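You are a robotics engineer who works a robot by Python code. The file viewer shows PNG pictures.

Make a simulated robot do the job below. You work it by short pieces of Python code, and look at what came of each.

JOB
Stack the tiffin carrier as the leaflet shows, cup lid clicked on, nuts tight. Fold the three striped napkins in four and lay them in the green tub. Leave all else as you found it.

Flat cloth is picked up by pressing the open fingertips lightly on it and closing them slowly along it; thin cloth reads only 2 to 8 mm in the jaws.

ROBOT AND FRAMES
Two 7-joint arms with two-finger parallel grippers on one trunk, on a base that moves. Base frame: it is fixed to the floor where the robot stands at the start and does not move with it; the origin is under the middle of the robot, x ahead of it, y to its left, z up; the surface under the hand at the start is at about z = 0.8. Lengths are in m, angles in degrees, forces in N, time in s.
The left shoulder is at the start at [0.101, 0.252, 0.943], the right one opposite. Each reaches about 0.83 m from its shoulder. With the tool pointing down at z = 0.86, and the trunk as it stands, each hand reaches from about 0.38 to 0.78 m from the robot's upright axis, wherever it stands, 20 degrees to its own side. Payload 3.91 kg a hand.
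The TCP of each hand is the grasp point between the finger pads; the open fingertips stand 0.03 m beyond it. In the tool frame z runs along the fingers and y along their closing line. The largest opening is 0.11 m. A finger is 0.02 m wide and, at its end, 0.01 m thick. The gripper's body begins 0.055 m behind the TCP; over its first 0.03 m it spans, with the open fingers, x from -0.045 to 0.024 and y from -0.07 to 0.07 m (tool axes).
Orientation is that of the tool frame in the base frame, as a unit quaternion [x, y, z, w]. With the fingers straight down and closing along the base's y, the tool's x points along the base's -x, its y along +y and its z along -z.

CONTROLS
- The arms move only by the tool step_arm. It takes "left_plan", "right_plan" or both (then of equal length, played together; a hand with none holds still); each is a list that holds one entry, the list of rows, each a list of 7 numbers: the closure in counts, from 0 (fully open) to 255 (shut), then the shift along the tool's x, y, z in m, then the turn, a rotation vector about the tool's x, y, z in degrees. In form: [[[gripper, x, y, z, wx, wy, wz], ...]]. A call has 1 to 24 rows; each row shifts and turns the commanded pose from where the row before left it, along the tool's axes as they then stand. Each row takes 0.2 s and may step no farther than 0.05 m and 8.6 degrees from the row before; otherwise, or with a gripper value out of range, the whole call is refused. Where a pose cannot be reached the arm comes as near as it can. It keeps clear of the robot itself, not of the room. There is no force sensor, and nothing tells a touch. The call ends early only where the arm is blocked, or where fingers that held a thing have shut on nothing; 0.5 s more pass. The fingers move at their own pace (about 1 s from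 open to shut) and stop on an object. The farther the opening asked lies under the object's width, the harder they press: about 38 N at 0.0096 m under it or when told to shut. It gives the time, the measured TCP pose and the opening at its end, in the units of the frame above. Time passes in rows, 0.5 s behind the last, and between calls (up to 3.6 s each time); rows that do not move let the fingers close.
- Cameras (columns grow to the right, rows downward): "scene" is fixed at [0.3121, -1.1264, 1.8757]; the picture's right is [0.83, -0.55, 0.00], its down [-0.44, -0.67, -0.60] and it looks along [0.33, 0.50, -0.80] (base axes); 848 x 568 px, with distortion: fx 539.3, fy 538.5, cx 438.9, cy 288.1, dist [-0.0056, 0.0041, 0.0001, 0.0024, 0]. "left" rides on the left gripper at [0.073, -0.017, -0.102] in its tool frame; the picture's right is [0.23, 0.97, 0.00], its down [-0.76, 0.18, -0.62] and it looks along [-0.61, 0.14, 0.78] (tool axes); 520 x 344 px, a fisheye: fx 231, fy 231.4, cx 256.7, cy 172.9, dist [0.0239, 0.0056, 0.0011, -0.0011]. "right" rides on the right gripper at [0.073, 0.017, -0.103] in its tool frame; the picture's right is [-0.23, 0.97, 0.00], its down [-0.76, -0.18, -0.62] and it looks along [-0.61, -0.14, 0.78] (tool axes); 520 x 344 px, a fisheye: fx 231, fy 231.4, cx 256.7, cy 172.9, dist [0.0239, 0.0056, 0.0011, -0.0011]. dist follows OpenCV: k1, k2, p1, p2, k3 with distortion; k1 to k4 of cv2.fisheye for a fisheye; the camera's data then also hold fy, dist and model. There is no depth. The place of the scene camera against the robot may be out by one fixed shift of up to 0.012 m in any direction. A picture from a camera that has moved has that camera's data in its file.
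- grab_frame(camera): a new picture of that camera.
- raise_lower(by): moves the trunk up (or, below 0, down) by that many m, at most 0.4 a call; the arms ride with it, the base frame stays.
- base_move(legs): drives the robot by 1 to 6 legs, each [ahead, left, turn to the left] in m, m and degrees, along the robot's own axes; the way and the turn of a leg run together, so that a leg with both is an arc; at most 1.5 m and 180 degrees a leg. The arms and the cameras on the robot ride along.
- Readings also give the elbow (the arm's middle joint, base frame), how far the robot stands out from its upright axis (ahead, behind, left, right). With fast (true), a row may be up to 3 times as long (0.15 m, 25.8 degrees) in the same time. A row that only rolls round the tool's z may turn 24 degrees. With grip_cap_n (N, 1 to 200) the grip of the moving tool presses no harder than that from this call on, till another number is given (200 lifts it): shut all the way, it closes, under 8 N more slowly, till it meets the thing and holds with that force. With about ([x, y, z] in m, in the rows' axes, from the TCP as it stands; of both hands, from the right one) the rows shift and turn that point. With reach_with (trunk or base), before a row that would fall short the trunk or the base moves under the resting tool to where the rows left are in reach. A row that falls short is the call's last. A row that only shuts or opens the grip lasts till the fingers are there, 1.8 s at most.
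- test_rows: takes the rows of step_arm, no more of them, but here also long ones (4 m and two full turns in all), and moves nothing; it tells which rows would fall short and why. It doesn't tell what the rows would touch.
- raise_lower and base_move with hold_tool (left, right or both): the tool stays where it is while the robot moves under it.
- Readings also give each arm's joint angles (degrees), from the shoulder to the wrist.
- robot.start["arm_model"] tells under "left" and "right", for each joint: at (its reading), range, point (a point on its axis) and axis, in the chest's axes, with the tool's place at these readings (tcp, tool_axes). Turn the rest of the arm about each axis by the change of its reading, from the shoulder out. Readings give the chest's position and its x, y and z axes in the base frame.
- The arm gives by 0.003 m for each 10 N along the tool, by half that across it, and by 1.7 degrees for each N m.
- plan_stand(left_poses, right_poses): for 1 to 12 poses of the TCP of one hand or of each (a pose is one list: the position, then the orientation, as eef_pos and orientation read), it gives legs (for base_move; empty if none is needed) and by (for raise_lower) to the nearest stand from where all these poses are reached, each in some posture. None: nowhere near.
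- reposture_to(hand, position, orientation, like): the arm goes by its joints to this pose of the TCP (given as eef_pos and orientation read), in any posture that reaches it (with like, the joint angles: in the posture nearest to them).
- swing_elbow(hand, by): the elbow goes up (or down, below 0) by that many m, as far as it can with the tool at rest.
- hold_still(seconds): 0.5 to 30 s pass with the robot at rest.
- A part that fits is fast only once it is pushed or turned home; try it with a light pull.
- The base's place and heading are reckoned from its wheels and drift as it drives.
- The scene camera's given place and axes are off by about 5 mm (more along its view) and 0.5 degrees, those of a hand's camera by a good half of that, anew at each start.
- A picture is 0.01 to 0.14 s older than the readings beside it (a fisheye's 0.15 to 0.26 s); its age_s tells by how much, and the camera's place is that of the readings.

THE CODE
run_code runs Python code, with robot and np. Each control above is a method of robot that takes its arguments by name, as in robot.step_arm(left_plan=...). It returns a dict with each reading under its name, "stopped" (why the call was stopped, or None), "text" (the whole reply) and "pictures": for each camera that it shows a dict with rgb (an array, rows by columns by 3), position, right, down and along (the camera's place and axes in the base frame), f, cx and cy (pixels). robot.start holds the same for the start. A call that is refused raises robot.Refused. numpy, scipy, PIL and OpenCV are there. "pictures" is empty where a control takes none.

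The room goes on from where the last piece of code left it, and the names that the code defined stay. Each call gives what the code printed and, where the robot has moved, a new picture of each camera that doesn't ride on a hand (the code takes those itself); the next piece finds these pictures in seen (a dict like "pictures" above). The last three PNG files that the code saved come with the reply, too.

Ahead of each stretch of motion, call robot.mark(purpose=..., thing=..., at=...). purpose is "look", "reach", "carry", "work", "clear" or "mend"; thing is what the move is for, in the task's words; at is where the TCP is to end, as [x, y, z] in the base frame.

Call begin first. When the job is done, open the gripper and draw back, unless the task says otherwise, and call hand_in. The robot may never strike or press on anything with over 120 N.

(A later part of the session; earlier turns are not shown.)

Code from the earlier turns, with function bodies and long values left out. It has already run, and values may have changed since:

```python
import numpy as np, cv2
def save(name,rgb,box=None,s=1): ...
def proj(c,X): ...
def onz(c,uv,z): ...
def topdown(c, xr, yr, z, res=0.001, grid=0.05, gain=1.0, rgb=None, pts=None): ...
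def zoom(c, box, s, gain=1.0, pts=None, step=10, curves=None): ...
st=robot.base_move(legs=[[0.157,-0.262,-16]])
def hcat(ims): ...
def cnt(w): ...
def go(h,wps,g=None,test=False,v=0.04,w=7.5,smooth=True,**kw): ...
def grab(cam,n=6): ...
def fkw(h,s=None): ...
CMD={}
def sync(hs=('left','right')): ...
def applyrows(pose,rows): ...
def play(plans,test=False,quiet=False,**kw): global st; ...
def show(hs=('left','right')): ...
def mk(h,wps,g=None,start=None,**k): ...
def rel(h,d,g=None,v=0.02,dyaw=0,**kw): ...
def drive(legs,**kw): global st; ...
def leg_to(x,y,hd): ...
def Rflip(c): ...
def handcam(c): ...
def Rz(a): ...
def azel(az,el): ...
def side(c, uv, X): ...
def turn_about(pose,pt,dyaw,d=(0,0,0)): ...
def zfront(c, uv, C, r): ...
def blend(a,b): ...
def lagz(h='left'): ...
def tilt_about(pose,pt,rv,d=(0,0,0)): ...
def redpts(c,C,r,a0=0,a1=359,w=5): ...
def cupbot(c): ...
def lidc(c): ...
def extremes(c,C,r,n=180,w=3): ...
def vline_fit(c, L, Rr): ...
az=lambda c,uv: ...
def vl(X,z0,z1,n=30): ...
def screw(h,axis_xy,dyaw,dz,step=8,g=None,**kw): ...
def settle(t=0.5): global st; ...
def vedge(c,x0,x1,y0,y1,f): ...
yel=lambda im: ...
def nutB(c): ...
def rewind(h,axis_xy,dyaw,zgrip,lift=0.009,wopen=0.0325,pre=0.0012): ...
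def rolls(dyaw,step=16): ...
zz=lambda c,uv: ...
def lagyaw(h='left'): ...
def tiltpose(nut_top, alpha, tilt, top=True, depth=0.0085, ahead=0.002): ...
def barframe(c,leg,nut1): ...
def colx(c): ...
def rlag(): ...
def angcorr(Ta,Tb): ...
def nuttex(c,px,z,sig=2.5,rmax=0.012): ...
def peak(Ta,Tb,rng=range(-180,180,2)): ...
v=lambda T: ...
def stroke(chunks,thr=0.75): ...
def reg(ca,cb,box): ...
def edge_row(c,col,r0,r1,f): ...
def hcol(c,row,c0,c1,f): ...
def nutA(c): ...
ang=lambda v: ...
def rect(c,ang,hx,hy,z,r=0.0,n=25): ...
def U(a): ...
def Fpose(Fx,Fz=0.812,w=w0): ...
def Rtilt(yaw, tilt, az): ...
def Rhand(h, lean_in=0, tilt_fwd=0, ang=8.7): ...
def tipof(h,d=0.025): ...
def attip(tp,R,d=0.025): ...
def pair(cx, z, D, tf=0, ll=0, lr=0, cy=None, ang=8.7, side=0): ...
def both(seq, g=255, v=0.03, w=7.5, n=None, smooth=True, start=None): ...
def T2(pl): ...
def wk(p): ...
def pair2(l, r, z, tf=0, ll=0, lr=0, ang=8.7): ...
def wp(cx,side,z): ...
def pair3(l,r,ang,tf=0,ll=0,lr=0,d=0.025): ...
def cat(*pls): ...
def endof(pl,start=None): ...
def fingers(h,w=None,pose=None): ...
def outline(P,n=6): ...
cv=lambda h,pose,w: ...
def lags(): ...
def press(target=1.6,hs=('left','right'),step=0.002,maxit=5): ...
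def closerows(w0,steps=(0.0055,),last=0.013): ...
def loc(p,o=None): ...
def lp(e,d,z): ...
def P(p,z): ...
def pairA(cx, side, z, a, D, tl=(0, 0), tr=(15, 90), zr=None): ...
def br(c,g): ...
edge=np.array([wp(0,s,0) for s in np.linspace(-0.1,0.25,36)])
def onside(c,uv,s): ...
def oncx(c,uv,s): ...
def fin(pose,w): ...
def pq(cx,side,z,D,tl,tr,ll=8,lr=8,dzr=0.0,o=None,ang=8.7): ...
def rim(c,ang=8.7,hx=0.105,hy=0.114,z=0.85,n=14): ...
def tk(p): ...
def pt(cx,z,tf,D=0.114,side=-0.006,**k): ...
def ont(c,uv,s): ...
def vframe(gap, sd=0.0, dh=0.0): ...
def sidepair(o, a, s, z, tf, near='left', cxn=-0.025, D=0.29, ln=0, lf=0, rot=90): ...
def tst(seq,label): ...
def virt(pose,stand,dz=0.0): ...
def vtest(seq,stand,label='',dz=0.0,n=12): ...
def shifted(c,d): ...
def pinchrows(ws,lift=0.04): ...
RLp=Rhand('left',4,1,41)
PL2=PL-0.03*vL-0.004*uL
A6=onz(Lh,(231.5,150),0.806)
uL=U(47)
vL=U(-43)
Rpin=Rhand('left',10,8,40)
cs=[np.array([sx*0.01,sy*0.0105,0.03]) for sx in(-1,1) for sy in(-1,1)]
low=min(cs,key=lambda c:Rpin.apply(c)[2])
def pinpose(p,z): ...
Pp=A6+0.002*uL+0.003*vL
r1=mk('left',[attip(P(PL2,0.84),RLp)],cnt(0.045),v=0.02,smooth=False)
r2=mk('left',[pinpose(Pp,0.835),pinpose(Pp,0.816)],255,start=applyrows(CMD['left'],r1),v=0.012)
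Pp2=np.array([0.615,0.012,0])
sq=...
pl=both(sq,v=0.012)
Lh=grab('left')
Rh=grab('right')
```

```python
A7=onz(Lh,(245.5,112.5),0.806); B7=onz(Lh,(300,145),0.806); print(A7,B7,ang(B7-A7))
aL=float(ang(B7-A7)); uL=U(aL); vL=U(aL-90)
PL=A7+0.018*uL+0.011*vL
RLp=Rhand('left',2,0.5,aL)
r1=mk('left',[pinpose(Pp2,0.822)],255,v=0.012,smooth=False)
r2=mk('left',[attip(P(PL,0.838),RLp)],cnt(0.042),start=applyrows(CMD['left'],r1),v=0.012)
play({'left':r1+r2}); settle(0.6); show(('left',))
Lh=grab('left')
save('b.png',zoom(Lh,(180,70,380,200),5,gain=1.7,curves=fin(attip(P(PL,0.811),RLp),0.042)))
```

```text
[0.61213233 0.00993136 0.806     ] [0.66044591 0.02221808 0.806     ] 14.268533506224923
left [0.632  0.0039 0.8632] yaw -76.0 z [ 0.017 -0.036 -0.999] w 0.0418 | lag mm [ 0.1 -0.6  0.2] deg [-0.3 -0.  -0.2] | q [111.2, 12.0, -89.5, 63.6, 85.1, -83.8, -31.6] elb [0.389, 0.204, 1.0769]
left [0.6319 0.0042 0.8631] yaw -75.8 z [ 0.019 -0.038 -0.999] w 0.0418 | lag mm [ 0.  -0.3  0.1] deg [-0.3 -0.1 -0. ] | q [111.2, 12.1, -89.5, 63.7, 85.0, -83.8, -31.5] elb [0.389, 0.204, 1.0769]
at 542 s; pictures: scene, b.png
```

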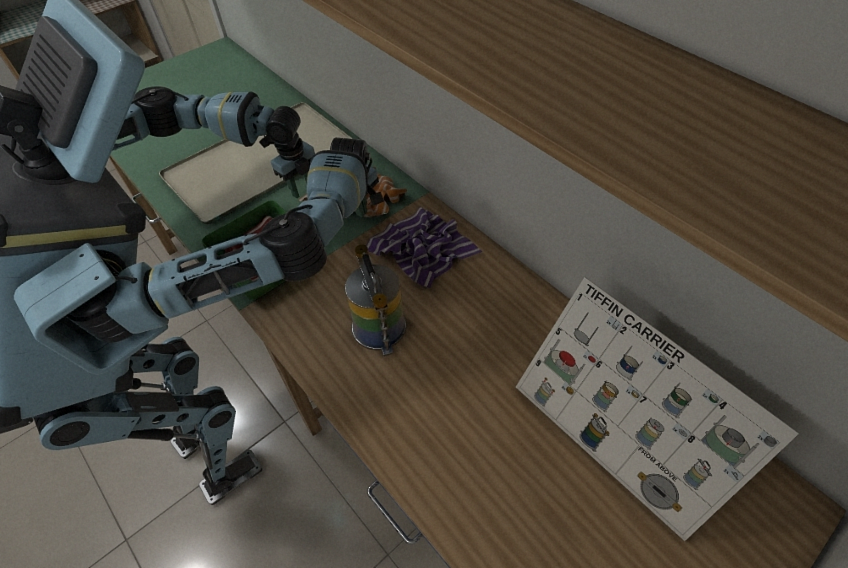

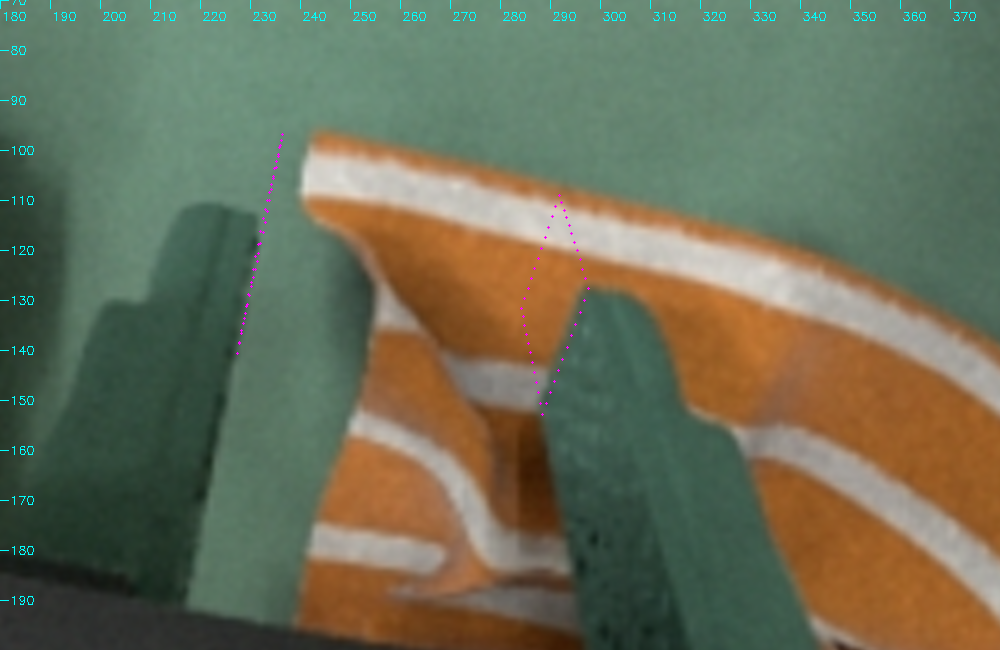

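```python
A7=onz(Lh,(242.5,96),0.806); print(A7)
PL=A7+0.0165*uL+0.0115*vL
RR=CMD['right'][1]; tR=tipof('right')
d=tR-P(A7,0.806); d/=np.linalg.norm(d)
sq=[{'left':attip(P(PL,0.818),RLp),'right':attip(tR,RR),'v':0.012},{'left':attip(P(PL,0.807),RLp),'right':attip(tR,RR),'v':0.006}]
g={'left':cnt(0.039),'right':255}
p1=both(sq,g=g)
p2=both([{'left':attip(P(PL,0.807),RLp),'right':attip(tR+0.014*d,RR)}],g=g,v=0.008,start=endof(p1))
play(cat(p1,p2)); settle(0.5); show()
Lh=grab('left')
save('b.png',zoom(Lh,(180,70,380,200),5,gain=1.7))
```

```text
[0.61317244 0.01072952 0.806     ]
left [0.6315 0.0047 0.8365] yaw -75.7 z [ 0.019 -0.028 -0.999] w 0.0384 | lag mm [-0.1  0.3  4.5] deg [ 0.2 -0.1  0. ] | q [110.0, 11.4, -92.0, 62.3, 84.8, -81.0, -31.7] elb [0.389, 0.201, 1.067]
right [ 0.6953 -0.2425  0.9298] yaw 110.7 z [ 0.093  0.147 -0.985] w 0.0019 | lag mm [-1.2  1.1 -0. ] deg [ 0.1  0.1 -0.1] | q [126.2, 29.4, -104.0, 71.0, 101.6, -72.9, -63.2] elb [0.4501, -0.4749, 1.151]
left [0.6315 0.0047 0.8365] yaw -75.7 z [ 0.019 -0.028 -0.999] w 0.0384 | lag mm [-0.1  0.3  4.5] deg [ 0.2 -0.1  0. ] | q [110.0, 11.4, -92.0, 62.3, 84.8, -81.0, -31.7] elb [0.389, 0.201, 1.067]
right [ 0.6953 -0.2426  0.9299] yaw 110.7 z [ 0.093  0.147 -0.985] w 0.0019 | lag mm [-1.2  1.   0.1] deg [ 0.1  0.1 -0.1] | q [126.2, 29.4, -104.0, 71.0, 101.6, -72.9, -63.1] elb [0.4501, -0.4749, 1.151]
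at 545 s; pictures: scene, b.png
```

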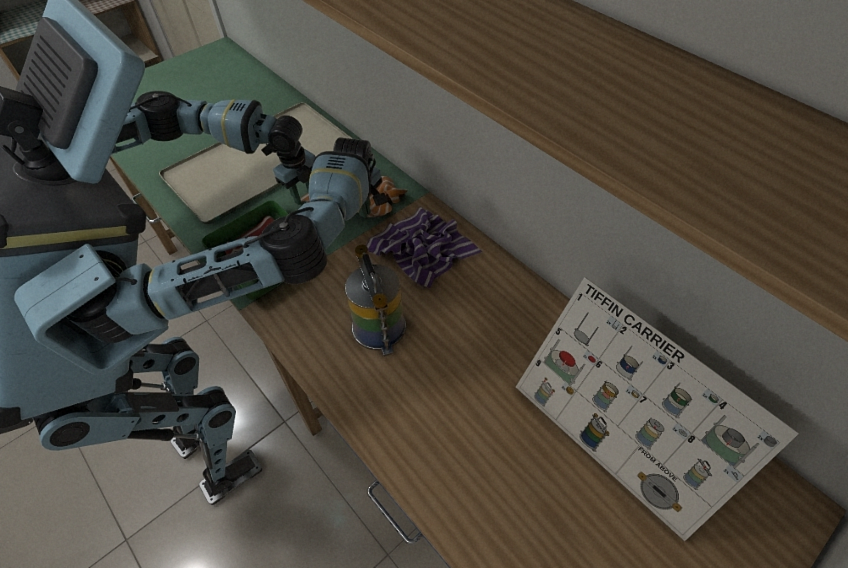

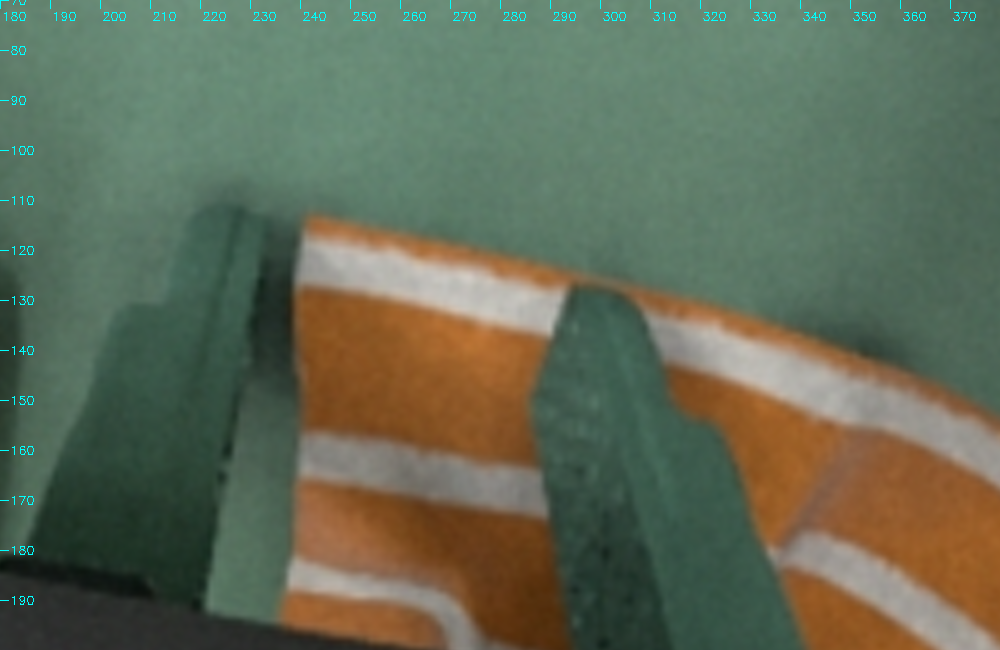

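```python
robot.mark(purpose='work',thing='orange striped napkin, pinch its near-left corner',at=list(map(float,CMD['left'][0])))
play({'left':[[cnt(w),0,0,-0.0002,0,0,0] for w in (0.03,0.019)]}); show(('left',))
Lh=grab('left')
save('b.png',zoom(Lh,(180,70,380,200),5,gain=1.7))
```

```text
left [0.6332 0.005  0.8364] yaw -76.0 z [ 0.03  -0.026 -0.999] w 0.0186 | lag mm [1.6 0.5 4. ] deg [ 0.3 -0.8 -0.2] | q [110.1, 11.5, -92.1, 62.7, 84.3, -80.5, -31.7] elb [0.389, 0.201, 1.067]
left [0.6332 0.005  0.8364] yaw -76.0 z [ 0.03  -0.026 -0.999] w 0.0186 | lag mm [1.6 0.5 4. ] deg [ 0.3 -0.8 -0.2] | q [110.1, 11.5, -92.1, 62.7, 84.3, -80.5, -31.7] elb [0.389, 0.201, 1.067]
at 546 s; pictures: scene, b.png
```

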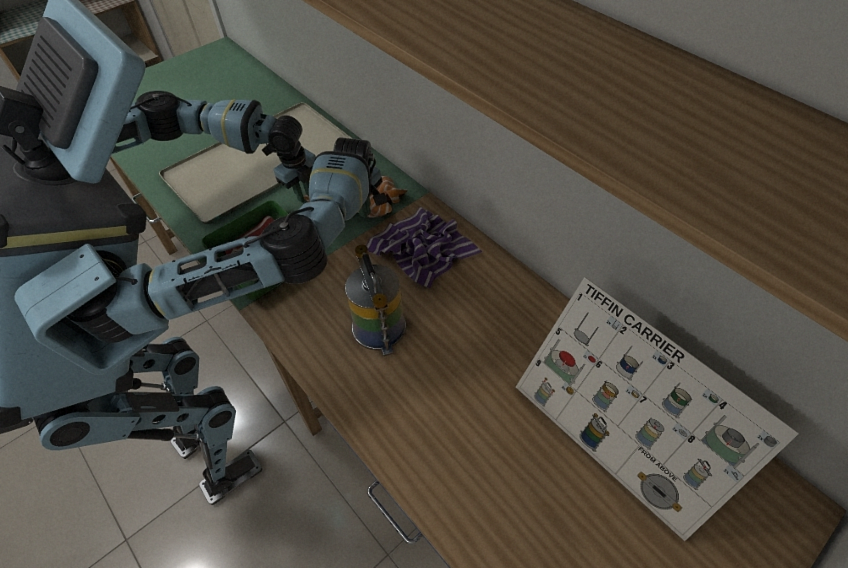

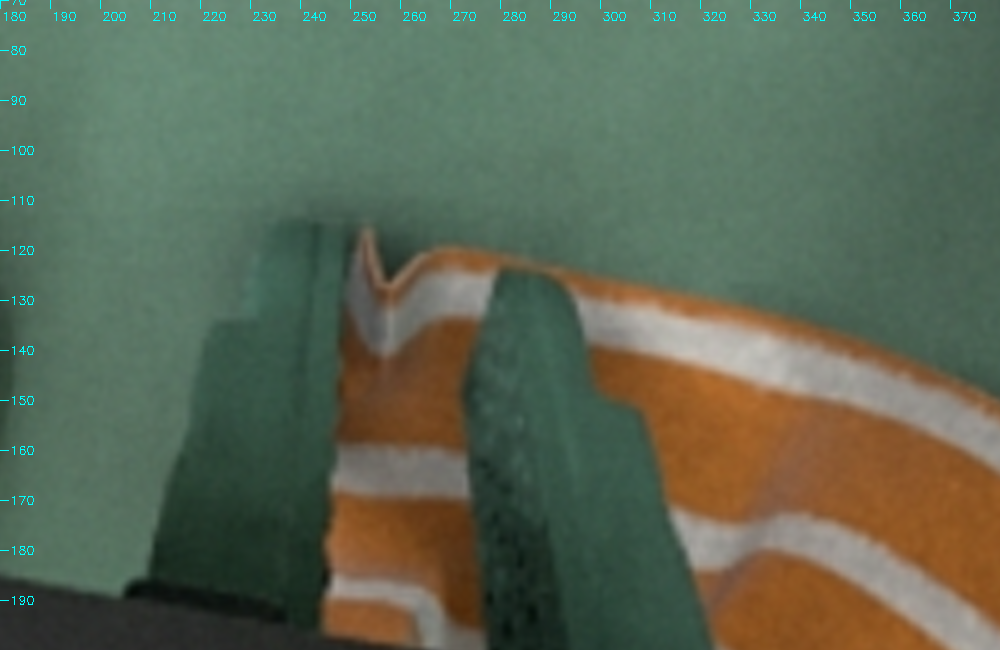

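```python
rows=[[255,0,0,-0.0003,0,0,0]]+[[255,0,0,-0.05*k,0,0,0] for k in (0.15,0.3,0.35,0.2)]
play({'left':rows}); settle(0.4); show(('left',))
Lh=grab('left')
save('b.png',zoom(Lh,(180,70,380,200),5,gain=1.7))
```

```text
left [0.6301 0.0061 0.8835] yaw -76.0 z [ 0.018 -0.029 -0.999] w 0.0023 | lag mm [-0.6  0.1  0.8] deg [ 0.1 -0.1 -0.3] | q [113.5, 12.8, -89.4, 65.3, 86.2, -85.7, -30.7] elb [0.3899, 0.2088, 1.0881]
Traceback (most recent call last):
  File "code261", line 3, in <module>
    play({'left':rows}); settle(0.4); show(('left',))
                         ~~~~~~^^^^^
  File "code98", line 4, in settle
    st=robot.hold_still(seconds=t)
Refused: 0.4 is not a number from 0.5 to 30
at 552 s; pictures: scene
```

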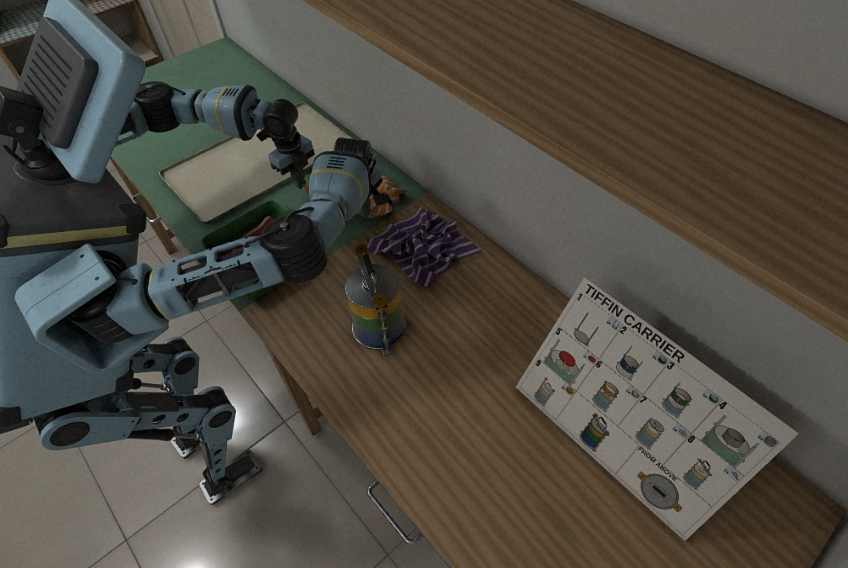

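```python
Lh=grab('left');Rh=grab('right')
save('b.png',zoom(Lh,(180,70,380,200),5,gain=1.7))
save('a.png',hcat([br(Lh,1.6),br(Rh,1.8)]))
print(tipof('left'),tipof('right'),np.linalg.norm(tipof('left')-tipof('right')))
```

```text
[0.63054529 0.0053713  0.85851459] [ 0.69841445 -0.23902797  0.90507969] 0.2578866750565185
at 552 s; pictures: b.png, a.png
```

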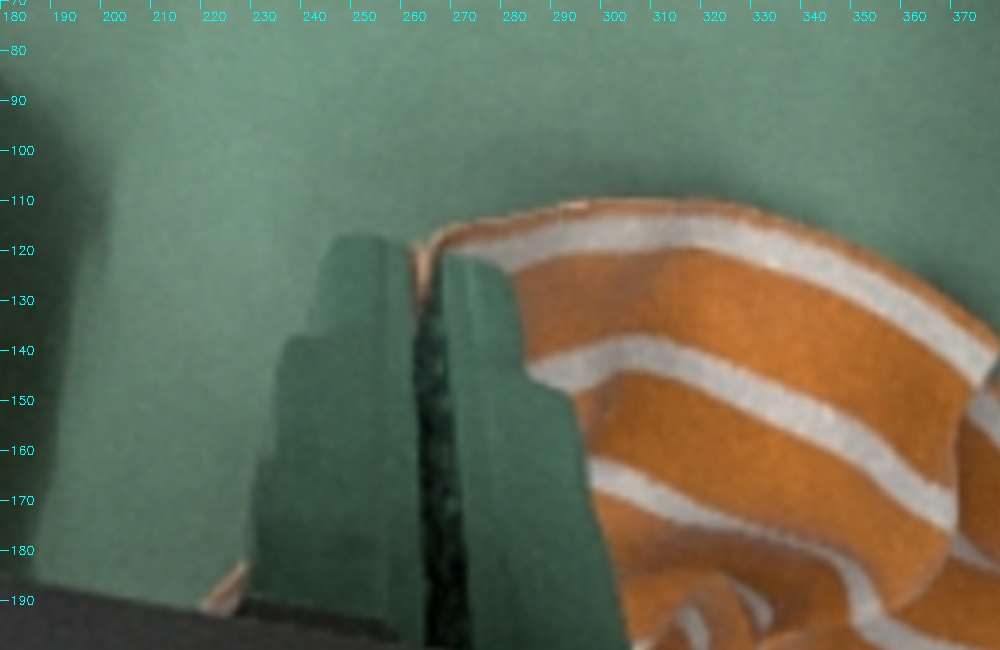

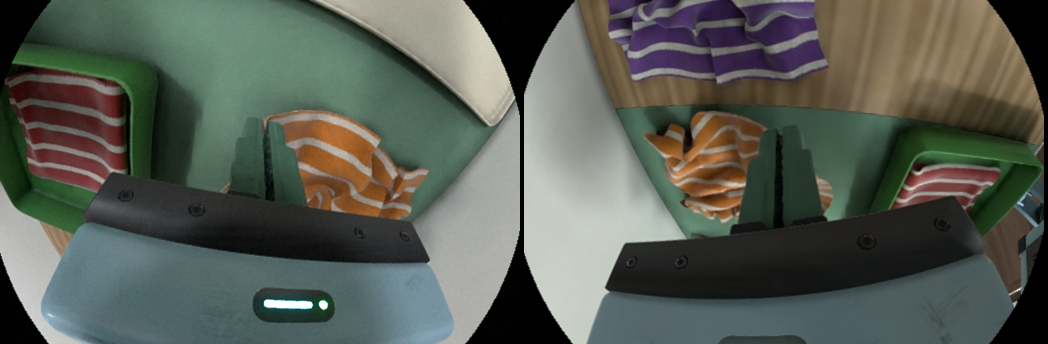

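```python
def pm(x,y,z,D,a,tf,ll=0,lr=0,dzl=0.0):
    m=np.array([x,y,z]); n=U(a+90)
    return {'left':attip(m+n*D/2+[0,0,dzl],Rhand('left',ll,tf,a)),'right':attip(m-n*D/2,Rhand('right',lr,tf,a))}
sq=[pm(0.665,-0.115,0.95,0.268,14,8,2,5,-0.02),pm(0.63,-0.105,1.07,0.278,10,15,2,2,-0.01),pm(0.555,-0.08,1.18,0.283,7.2,15,0,0,-0.008)]
pl=both(sq,v=0.03)
robot.mark(purpose='carry',thing='orange striped napkin, to the free part of the counter',at=list(map(float,sq[-1]['left'][0])))
if T2(pl):
    play(pl); settle(1.5); show()
Lh=grab('left');Rh=grab('right')
save('a.png',hcat([br(Lh,1.5),br(Rh,1.5)]))
```

```text
14 rows: every row is in reach
left [0.5312 0.0596 1.1967] yaw -82.5 z [ 0.258  0.035 -0.966] w 0.0023 | lag mm [0.4 0.  0.6] deg [ 0.1 -0.1  0.3] | q [145.6, 28.2, -81.4, 89.9, 100.9, -104.3, -26.2] elb [0.3199, 0.287, 1.261]
right [ 0.5658 -0.22    1.2038] yaw 97.6 z [ 0.255  0.038 -0.966] w 0.0019 | lag mm [-0.5  1.2 -0.3] deg [0.2 0.1 0.4] | q [157.5, 31.2, -97.3, 90.4, 110.7, -95.1, -31.2] elb [0.385, -0.493, 1.303]
left [0.5313 0.0594 1.1967] yaw -82.5 z [ 0.258  0.035 -0.966] w 0.0023 | lag mm [ 0.5 -0.2  0.6] deg [ 0.1 -0.1  0.3] | q [145.6, 28.1, -81.4, 89.8, 100.9, -104.3, -26.2] elb [0.3199, 0.287, 1.261]
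right [ 0.5661 -0.2202  1.2034] yaw 97.6 z [ 0.255  0.038 -0.966] w 0.0019 | lag mm [-0.2  1.  -0.7] deg [0.2 0.1 0.4] | q [157.4, 31.2, -97.3, 90.4, 110.7, -95.1, -31.3] elb [0.385, -0.493, 1.303]
at 558 s; pictures: scene, a.png
```

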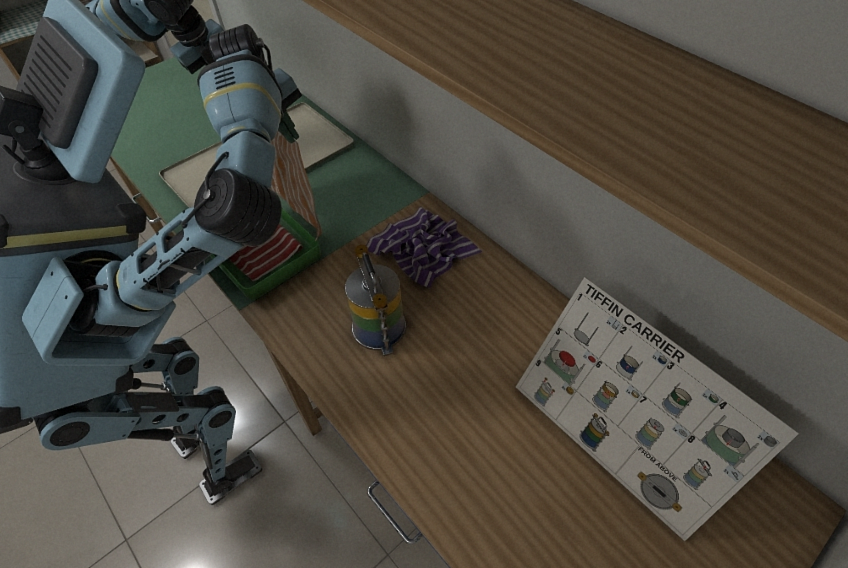

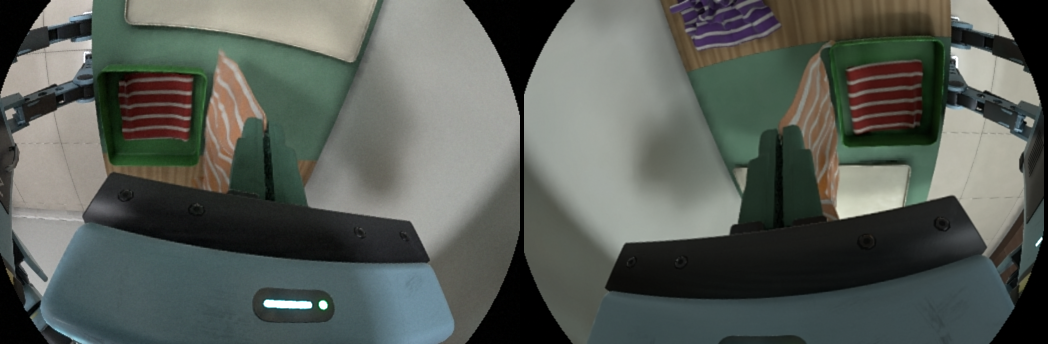

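```python
def legs_via(pts):
    x,y,h=st['robot x, y, heading']; out=[]
    for (X,Y,H) in pts:
        d=np.array([X-x,Y-y,0]); hm=(h+H)/2
        out.append([float(d@U(hm)),float(d@U(hm+90)),float(H-h)]); x,y,h=X,Y,H
    return out
lg=legs_via([(-0.13,-0.28,8.0),(-0.010,-0.906,8.7)]); print(lg)
robot.mark(purpose='carry',thing='orange striped napkin, to the free part of the counter',at=[0.48,-0.69,1.2])
drive(lg); settle(1.5); sync(); show(); print(st['robot x, y, heading'])
Lh=grab('left');Rh=grab('right');Sh=grab('scene')
save('a.png',hcat([br(Lh,1.5),br(Rh,1.5)]))
save('b.png',hcat([topdown(Lh,(0.30,0.90),(-1.15,-0.40),0.804,res=0.0012,gain=1.5,pts=edge[::3]),topdown(Rh,(0.30,0.90),(-1.15,-0.40),0.804,res=0.0012,gain=1.5,pts=edge[::3])]))
```

```text
[[-0.1810687011564048, -0.11778720415024958, 0.7999999999999998], [0.02782041906180771, -0.6367904084416044, 0.6999999999999993]]
[-0.0143, -0.893, 8.8] None
left [ 0.4823 -0.6823  1.1964] yaw -81.0 z [ 0.255  0.043 -0.966] w 0.0023 | lag mm [0. 0. 0.] deg [0. 0. 0.] | q [145.6, 28.2, -81.4, 89.9, 100.9, -104.2, -26.2] elb [0.2651, -0.461, 1.261]
right [ 0.5246 -0.9611  1.2039] yaw 99.2 z [ 0.254  0.044 -0.966] w 0.0019 | lag mm [0. 0. 0.] deg [0. 0. 0.] | q [157.5, 31.2, -97.3, 90.4, 110.7, -95.1, -31.3] elb [0.3519, -1.2391, 1.303]
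[-0.0142, -0.8932, 8.8]
at 568 s; pictures: scene, a.png, b.png
```

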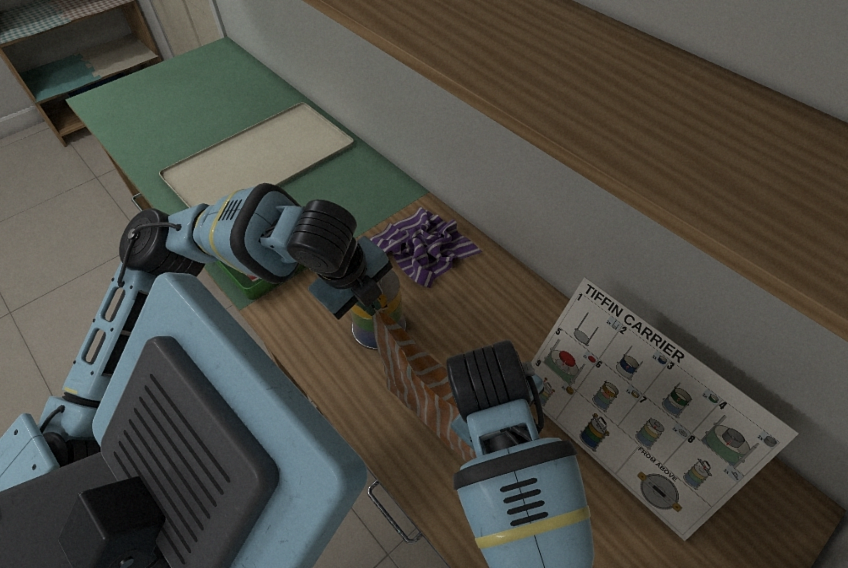

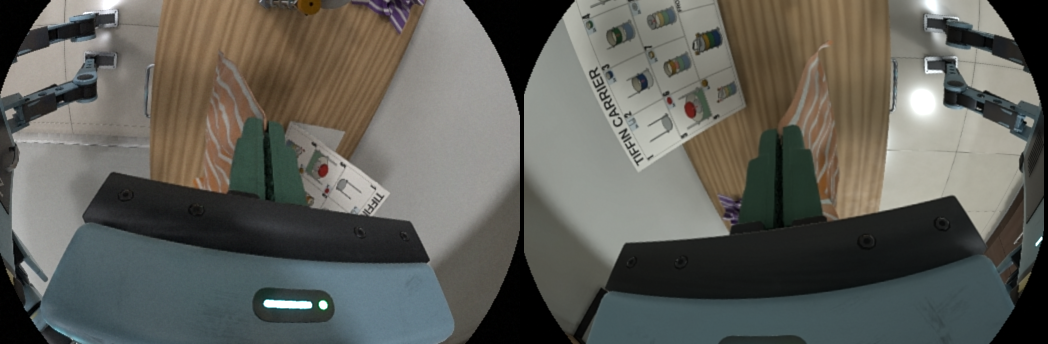

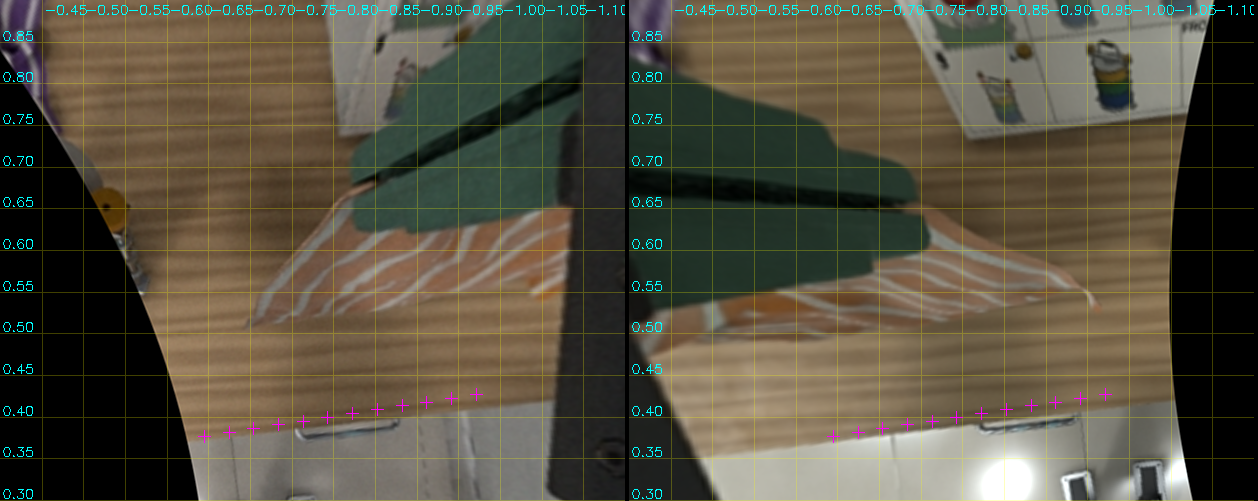

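```python
import cv2
def fit_edge(c,y0,y1,xg,z=0.804,n=25,half=0.03,slope=0.11):
    pts=[]
    img=cv2.GaussianBlur(c['rgb'].astype(np.float32),(0,0),0.7)
    for y in np.linspace(y0,y1,n):
        xs=np.linspace(-half,half,121)+xg-slope*(y+0.872)
        uv=np.array([proj(c,np.array([x,y,z])) for x in xs],dtype=np.float32)
        if uv.min()<3 or uv[:,0].max()>516 or uv[:,1].max()>340: continue
        col=cv2.remap(img,uv[None,:,0],uv[None,:,1],cv2.INTER_LINEAR)[0]
        sat=(col[:,0]-col[:,2])/(col.sum(1)+1)
        g=np.gradient(cv2.GaussianBlur(sat[None],(0,0),1.5)[0]); i=np.argmax(g)
        pts.append((xs[i],y))
    pts=np.array(pts); k=np.ones(len(pts),bool)
    for _ in range(3):
        co=np.polyfit(pts[k,1]+0.872,pts[k,0],1); r=pts[:,0]-np.polyval(co,pts[:,1]+0.872); k=np.abs(r)<max(0.0015,2*np.median(np.abs(r)))
    return co[1],np.degrees(np.arctan(-co[0])),k.sum(),r[k].std()
print(fit_edge(Lh,-1.03,-0.66,0.402),fit_edge(Rh,-1.03,-0.55,0.402))
print('leaflet',onz(Lh,(289,123),0.804),onz(Rh,(222,106),0.804))
print('tiffin',onz(Lh,(308,2),1.04))
```

```text
(np.float64(0.39904756756756743), np.float64(6.460835725071001), np.int64(25), np.float64(0.0003583294573433727)) (np.float64(0.3992196960770724), np.float64(6.83096027467528), np.int64(23), np.float64(0.0006210472455260525))
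leaflet [ 0.73800646 -0.81398059  0.804     ] [ 0.73253635 -0.80692114  0.804     ]
tiffin [ 0.53862445 -0.57171007  1.04      ]
at 568 s; pictures: none, as the robot has not moved
```

```python
AW=6.6; WO=np.array([0.399,-0.872,0.80]); EX=U(AW); EY=U(AW+90)
print(wk(np.array([-0.0142,-0.8932,0.8])),wk(tipof('left')),wk(tipof('right')))
def sp(s,z,tf,rot=90,D=0.285,cxn=-0.0205,ln=0,lf=0,dzl=0.0,dsl=0.0,cxm=None):
    m=WO+((cxn+D/2) if cxm is None else cxm)*EX+s*EY+[0,0,z]
    a=AW+rot; d=U(a+90)
    return {'left':attip(m+d*D/2+[0,0,dzl]+dsl*U(a),Rhand('left',ln,tf,a)),'right':attip(m-d*D/2,Rhand('right',-lf,tf,a))}
sq1=[sp(0.02,0.365,15,rot=22,cxm=0.115,lf=4,dzl=-0.01),sp(-0.01,0.35,15,rot=45,cxm=0.12,lf=9,dzl=-0.01),sp(-0.04,0.34,15,rot=68,lf=14,dzl=-0.011),sp(-0.06,0.33,15,lf=18,dzl=-0.011)]
sq2=[sp(-0.055,0.292,15,lf=18,dzl=-0.011),sp(0.005,0.238,17,lf=17,dzl=-0.009,dsl=-0.004),sp(0.075,0.183,20,lf=16,dzl=-0.008,dsl=-0.007),sp(0.13,0.148,20,lf=15,dzl=-0.008,dsl=-0.007)]
sq3=[sp(0.07,0.135,22,lf=13,dzl=-0.01),sp(0.015,0.09,25,lf=11,dzl=-0.006,dsl=0.006),sp(-0.017,0.03,30,lf=8,dsl=0.011)]
print(T2(both(sq1+sq2+sq3,n=24,smooth=False)))
```

```text
[-0.4129  0.0264  0.    ] [0.111  0.1792 0.3723] [ 0.121  -0.1026  0.3797]
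24 rows: left hand would fall short: row 10, 24 (row 10: the arm would meet the robot's body; short by 0.013 m and 4.0 degrees; another posture of the arm reaches the last pose; with reach_with the robot looks for a place from which the rows are in reach)
False
at 568 s; pictures: scene
```

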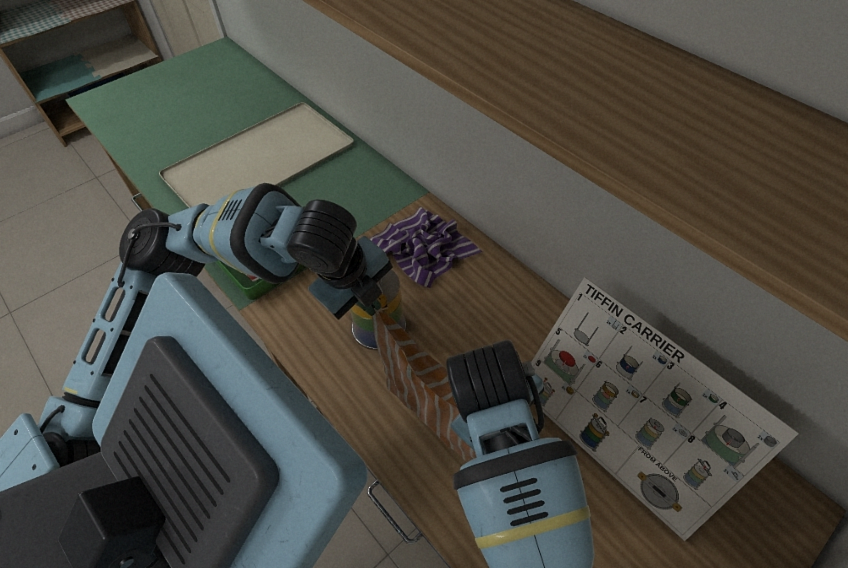

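```python
def build(ds,ln,tfh,tfe):
    sq1=[sp(0.02+ds,0.365,12,rot=22,cxm=0.115,lf=4,dzl=-0.01),sp(-0.01+ds,0.35,tfh,rot=45,cxm=0.12,lf=9,dzl=-0.01,ln=ln/2),sp(-0.04+ds,0.34,tfh,rot=68,lf=14,dzl=-0.011,ln=ln),sp(-0.06+ds,0.325,tfh,lf=18,dzl=-0.011,ln=ln)]
    sq2=[sp(-0.055+ds,0.292,tfh,lf=18,dzl=-0.011,ln=ln),sp(0.005+ds,0.238,15,lf=17,dzl=-0.009,dsl=-0.004,ln=ln),sp(0.075+ds,0.183,20,lf=16,dzl=-0.008,dsl=-0.007,ln=ln),sp(0.125+ds,0.15,20,lf=15,dzl=-0.008,dsl=-0.007,ln=ln)]
    sq3=[sp(0.07+ds,0.135,22,lf=13,dzl=-0.01,ln=ln),sp(0.015+ds,0.09,25,lf=11,dzl=-0.006,dsl=0.006,ln=ln),sp(-0.017+ds,0.03,tfe,lf=8,dsl=0.011,ln=ln)]
    return sq1,sq2,sq3
for v in ((0,-4,10,28),(0.01,-4,10,28),(0.01,0,8,25),(0.01,-6,10,30)):
    a,b,c=build(*v); print(v,end=' '); T2(both(a+b+c,n=24,smooth=False))
```

```text
(0, -4, 10, 28) 24 rows: left hand would fall short: row 24 (row 24: the arm would meet the robot's body; short by 0.019 m and 1.0 degrees; another posture of the arm reaches the last pose; with reach_with the robot looks for a place from which the rows are in reach)
(0.01, -4, 10, 28) 24 rows: every row is in reach
(0.01, 0, 8, 25) 24 rows: every row is in reach
(0.01, -6, 10, 30) 24 rows: every row is in reach
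at 568 s; pictures: scene
```

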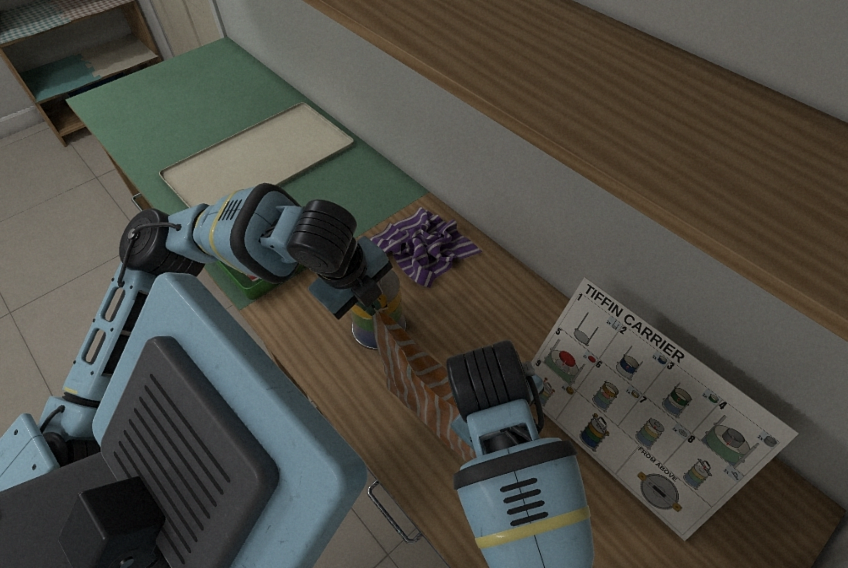

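```python
sq1,sq2,sq3=build(0.01,0,8,25)
pl=both(sq1,v=0.022,w=6)
print(len(pl['left']))
robot.mark(purpose='carry',thing='orange striped napkin, turned for the first fold',at=list(map(float,sq1[-1]['left'][0])))
if T2(pl):
    play(pl); settle(1.5); show()
Lh=grab('left');Rh=grab('right');Sh=grab('scene')
save('a.png',hcat([br(Lh,1.5),br(Rh,1.5)]))
```

```text
17
17 rows: every row is in reach
left [ 0.385  -0.928   1.1392] yaw 6.7 z [-0.014  0.133 -0.991] w 0.0023 | lag mm [ 0.2 -0.5  0.4] deg [-0.3 -0.1  0.1] | q [153.6, -7.1, -91.8, 78.7, 124.5, -98.5, 83.0] elb [0.292, -0.6611, 1.305]
right [ 0.6605 -0.8958  1.1487] yaw -175.9 z [ 0.29   0.17  -0.942] w 0.0019 | lag mm [ 0.3 -0.4  0.2] deg [0.1 0.1 0.2] | q [141.6, 16.4, -93.5, 58.9, 100.2, -85.8, -133.1] elb [0.4049, -1.147, 1.2449]
left [ 0.3848 -0.9279  1.1392] yaw 6.5 z [-0.014  0.131 -0.991] w 0.0023 | lag mm [ 0.  -0.4  0.4] deg [-0.4 -0.1 -0.1] | q [153.6, -7.0, -91.8, 78.8, 124.4, -98.5, 83.0] elb [0.292, -0.6601, 1.3051]
right [ 0.6602 -0.8958  1.1485] yaw -175.9 z [ 0.29   0.17  -0.942] w 0.0019 | lag mm [-0.  -0.4 -0. ] deg [0.1 0.1 0.2] | q [141.5, 16.4, -93.5, 58.9, 100.2, -85.8, -133.0] elb [0.4049, -1.1469, 1.244]
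at 574 s; pictures: scene, a.png
```

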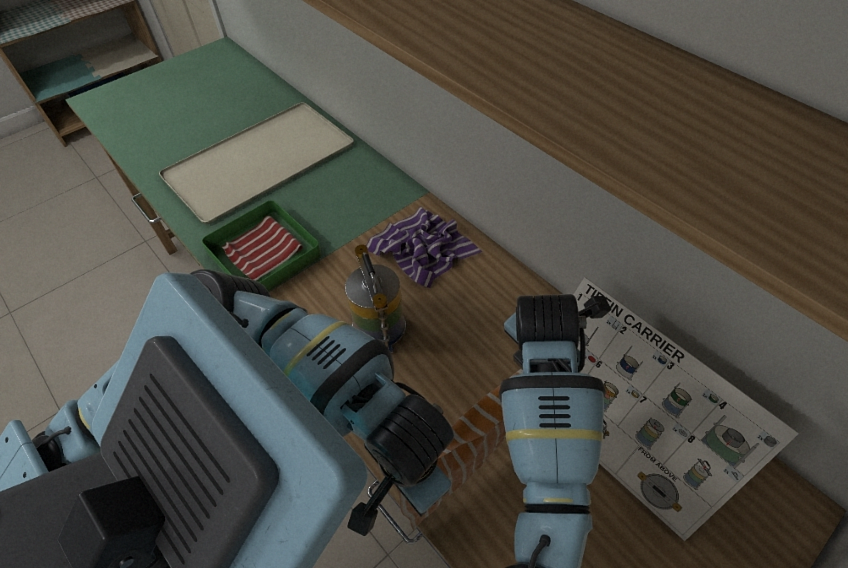

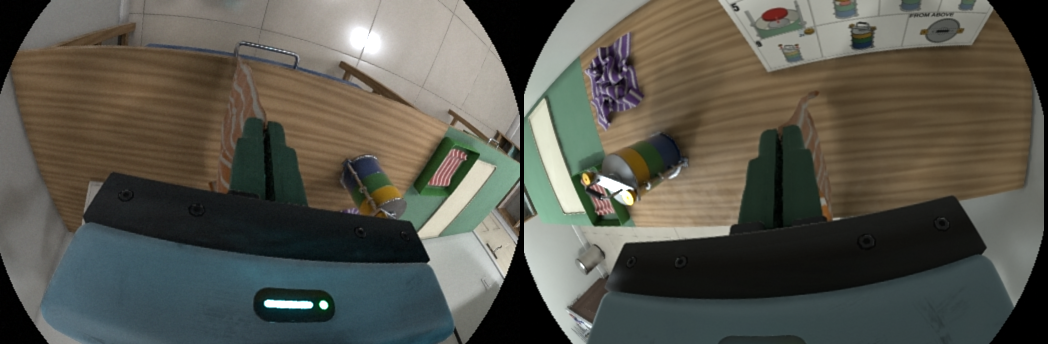

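```python
for z in (0.83,0.845): print(wk(onz(Lh,(238,54),z)),wk(onz(Rh,(294,93),z)))
save('a.png',hcat([zoom(Lh,(200,30,300,200),4,gain=1.7),zoom(Rh,(240,70,340,240),4,gain=1.7),zoom(Sh,(410,380,510,550),4,gain=1.7)]))
```

```text
[-0.0174 -0.0488  0.03  ] [ 0.2814 -0.0593  0.03  ]
[-0.0201 -0.0502  0.045 ] [ 0.282  -0.0603  0.045 ]
at 574 s; pictures: a.png
```

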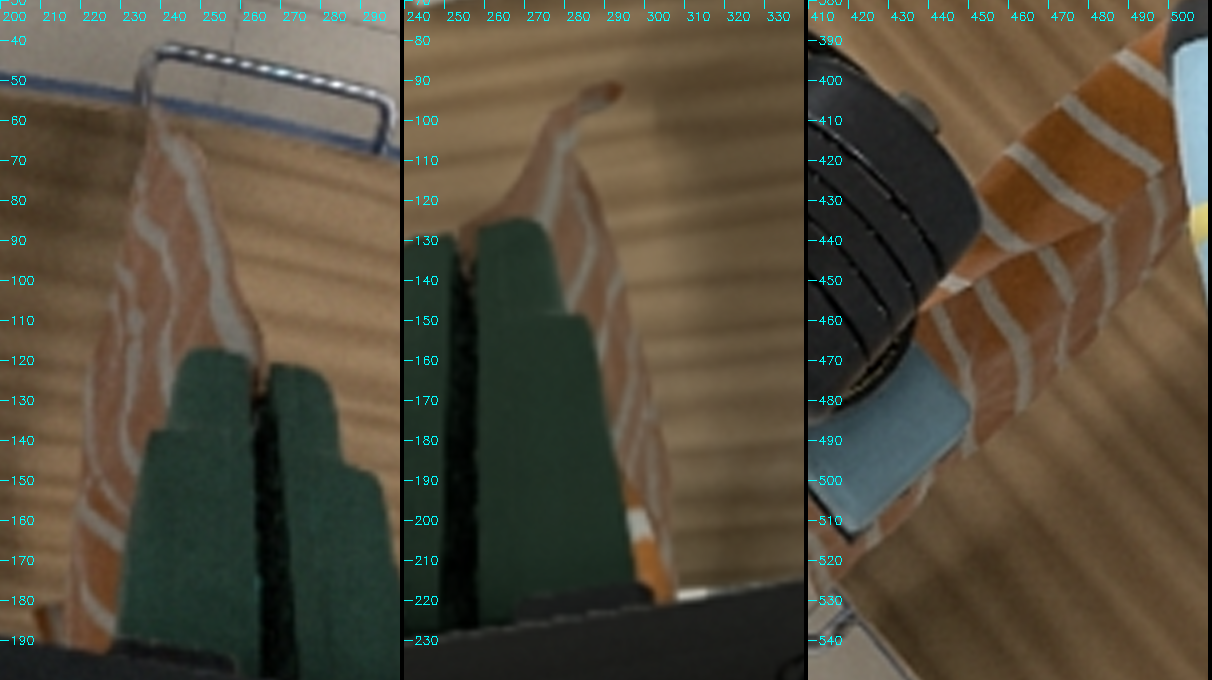

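```python
kw=dict(cxn=-0.022)
sq2=[sp(-0.05,0.312,8,lf=18,dzl=-0.001,**kw),sp(-0.043,0.283,9,lf=18,**kw),sp(0.015,0.232,15,lf=17,**kw),sp(0.085,0.178,20,lf=16,**kw),sp(0.135,0.146,20,lf=15,**kw)]
sq2[0]['v']=0.005; sq2[1]['v']=0.015
pl=both(sq2,v=0.022)
print(len(pl['left']))
robot.mark(purpose='work',thing='orange striped napkin, first fold',at=list(map(float,sq2[-1]['left'][0])))
if T2(pl):
    play(pl); settle(0.7); show()
Lh=grab('left');Rh=grab('right');Sh=grab('scene')
save('a.png',hcat([br(Lh,1.5),br(Rh,1.5)]))
save('b.png',hcat([topdown(Lh,(0.32,0.74),(-0.98,-0.62),0.804,res=0.0007,gain=1.5,pts=[wp(0,s,0) for s in np.linspace(-0.1,0.2,7)]),topdown(Rh,(0.32,0.74),(-0.98,-0.62),0.804,res=0.0007,gain=1.5)]))
```

```text
17
17 rows: every row is in reach
left [ 0.3622 -0.7493  0.9697] yaw 6.4 z [-0.039  0.337 -0.941] w 0.0023 | lag mm [-0.4 -0.4  0.2] deg [-0.2  0.  -0.2] | q [144.6, 14.5, -110.8, 114.6, 108.6, -87.8, 89.1] elb [0.305, -0.5299, 1.2541]
right [ 0.6385 -0.7165  0.9679] yaw -178.9 z [ 0.219  0.361 -0.907] w 0.0019 | lag mm [-0.8  0.1 -0.8] deg [ 0.2  0.1 -0.3] | q [122.6, -2.6, -94.3, 48.1, 95.7, -64.5, -124.1] elb [0.415, -1.0339, 1.1399]
left [ 0.3625 -0.7491  0.9701] yaw 6.4 z [-0.039  0.337 -0.941] w 0.0023 | lag mm [-0.1 -0.2  0.6] deg [-0.2  0.  -0.2] | q [144.7, 14.5, -110.8, 114.5, 108.6, -87.8, 89.1] elb [0.304, -0.5301, 1.255]
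right [ 0.6386 -0.7167  0.968 ] yaw -178.9 z [ 0.219  0.361 -0.907] w 0.0019 | lag mm [-0.7 -0.1 -0.7] deg [ 0.2  0.1 -0.3] | q [122.6, -2.5, -94.3, 48.1, 95.7, -64.5, -124.1] elb [0.4151, -1.0352, 1.1401]
at 578 s; pictures: scene, a.png, b.png
```

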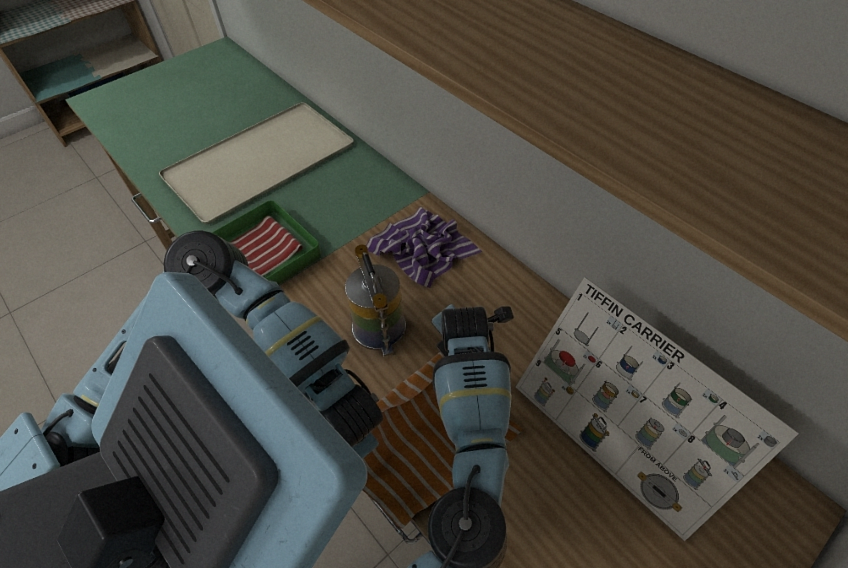

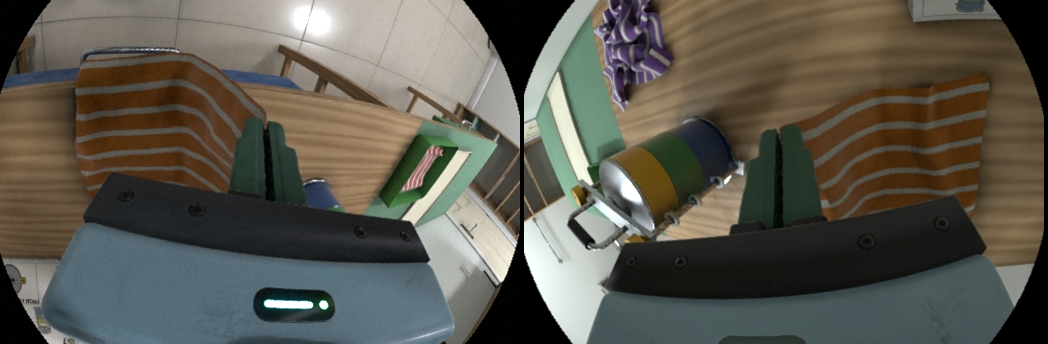

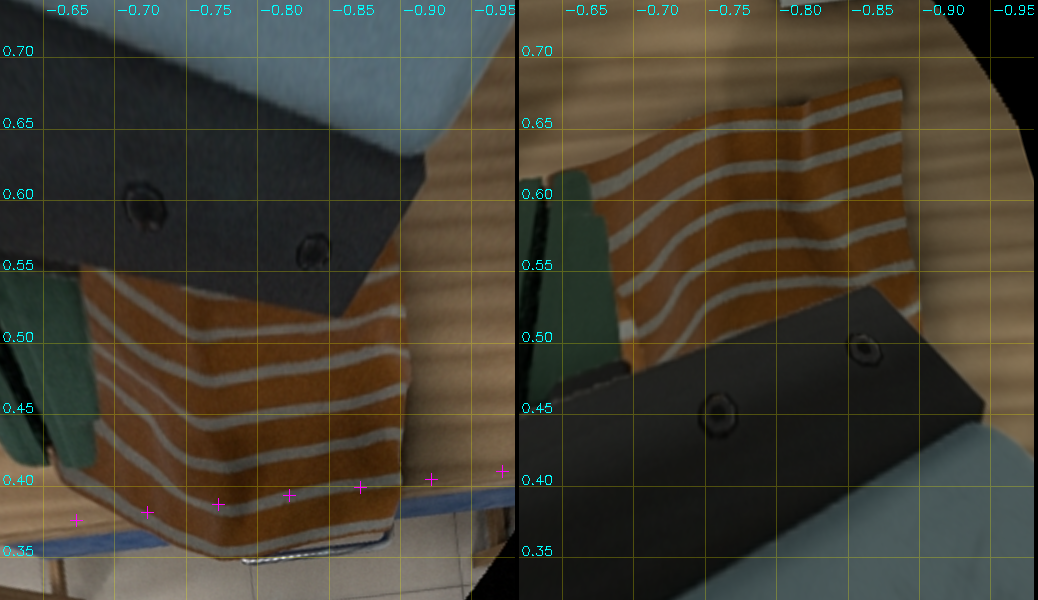

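```python
kw=dict(cxn=-0.020,D=0.287)
sq3=[sp(0.075,0.132,22,lf=13,dsl=0.004,**kw),sp(0.022,0.092,24,lf=11,dsl=0.011,**kw),sp(-0.003,0.055,25,lf=9,dsl=0.015,**kw),sp(-0.012,0.031,25,lf=8,dsl=0.016,**kw)]
sq3[-1]['v']=0.014
pl=both(sq3,v=0.022)
robot.mark(purpose='work',thing='orange striped napkin, first fold',at=list(map(float,sq3[-1]['left'][0])))
if T2(pl):
    play(pl); settle(0.5); show()
Lh=grab('left');Rh=grab('right');Sh=grab('scene')
save('a.png',hcat([br(Lh,1.6),br(Rh,1.6)]))
save('b.png',hcat([zoom(Lh,(170,60,400,220),2.6,gain=1.8),zoom(Rh,(130,60,360,220),2.6,gain=1.8)]))
```

```text
12 rows: every row is in reach
left [ 0.3793 -0.8816  0.8539] yaw 6.6 z [-0.048  0.42  -0.906] w 0.0023 | lag mm [-0.6 -0.8  0.2] deg [-0. -0. -0.] | q [127.5, -13.2, -114.7, 87.5, 102.6, -89.0, 93.5] elb [0.3452, -0.684, 1.1548]
right [ 0.6624 -0.8642  0.8531] yaw -177.0 z [ 0.09   0.429 -0.899] w 0.0019 | lag mm [-1.  -0.2 -0.3] deg [-0.2  0.1 -0.2] | q [110.6, 18.7, -93.2, 58.8, 100.8, -58.9, -139.9] elb [0.4259, -1.1569, 1.072]
left [ 0.3794 -0.8815  0.8541] yaw 6.6 z [-0.047  0.418 -0.907] w 0.0023 | lag mm [-0.5 -0.7  0.4] deg [-0.1 -0.1 -0. ] | q [127.6, -13.1, -114.6, 87.6, 102.6, -88.9, 93.5] elb [0.345, -0.6841, 1.1559]
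right [ 0.6625 -0.8642  0.8532] yaw -177.0 z [ 0.09   0.427 -0.9  ] w 0.0019 | lag mm [-0.9 -0.2 -0.2] deg [-0.3  0.1 -0.2] | q [110.7, 18.7, -93.2, 58.8, 100.7, -58.9, -139.9] elb [0.4259, -1.1569, 1.072]
at 582 s; pictures: scene, a.png, b.png
```

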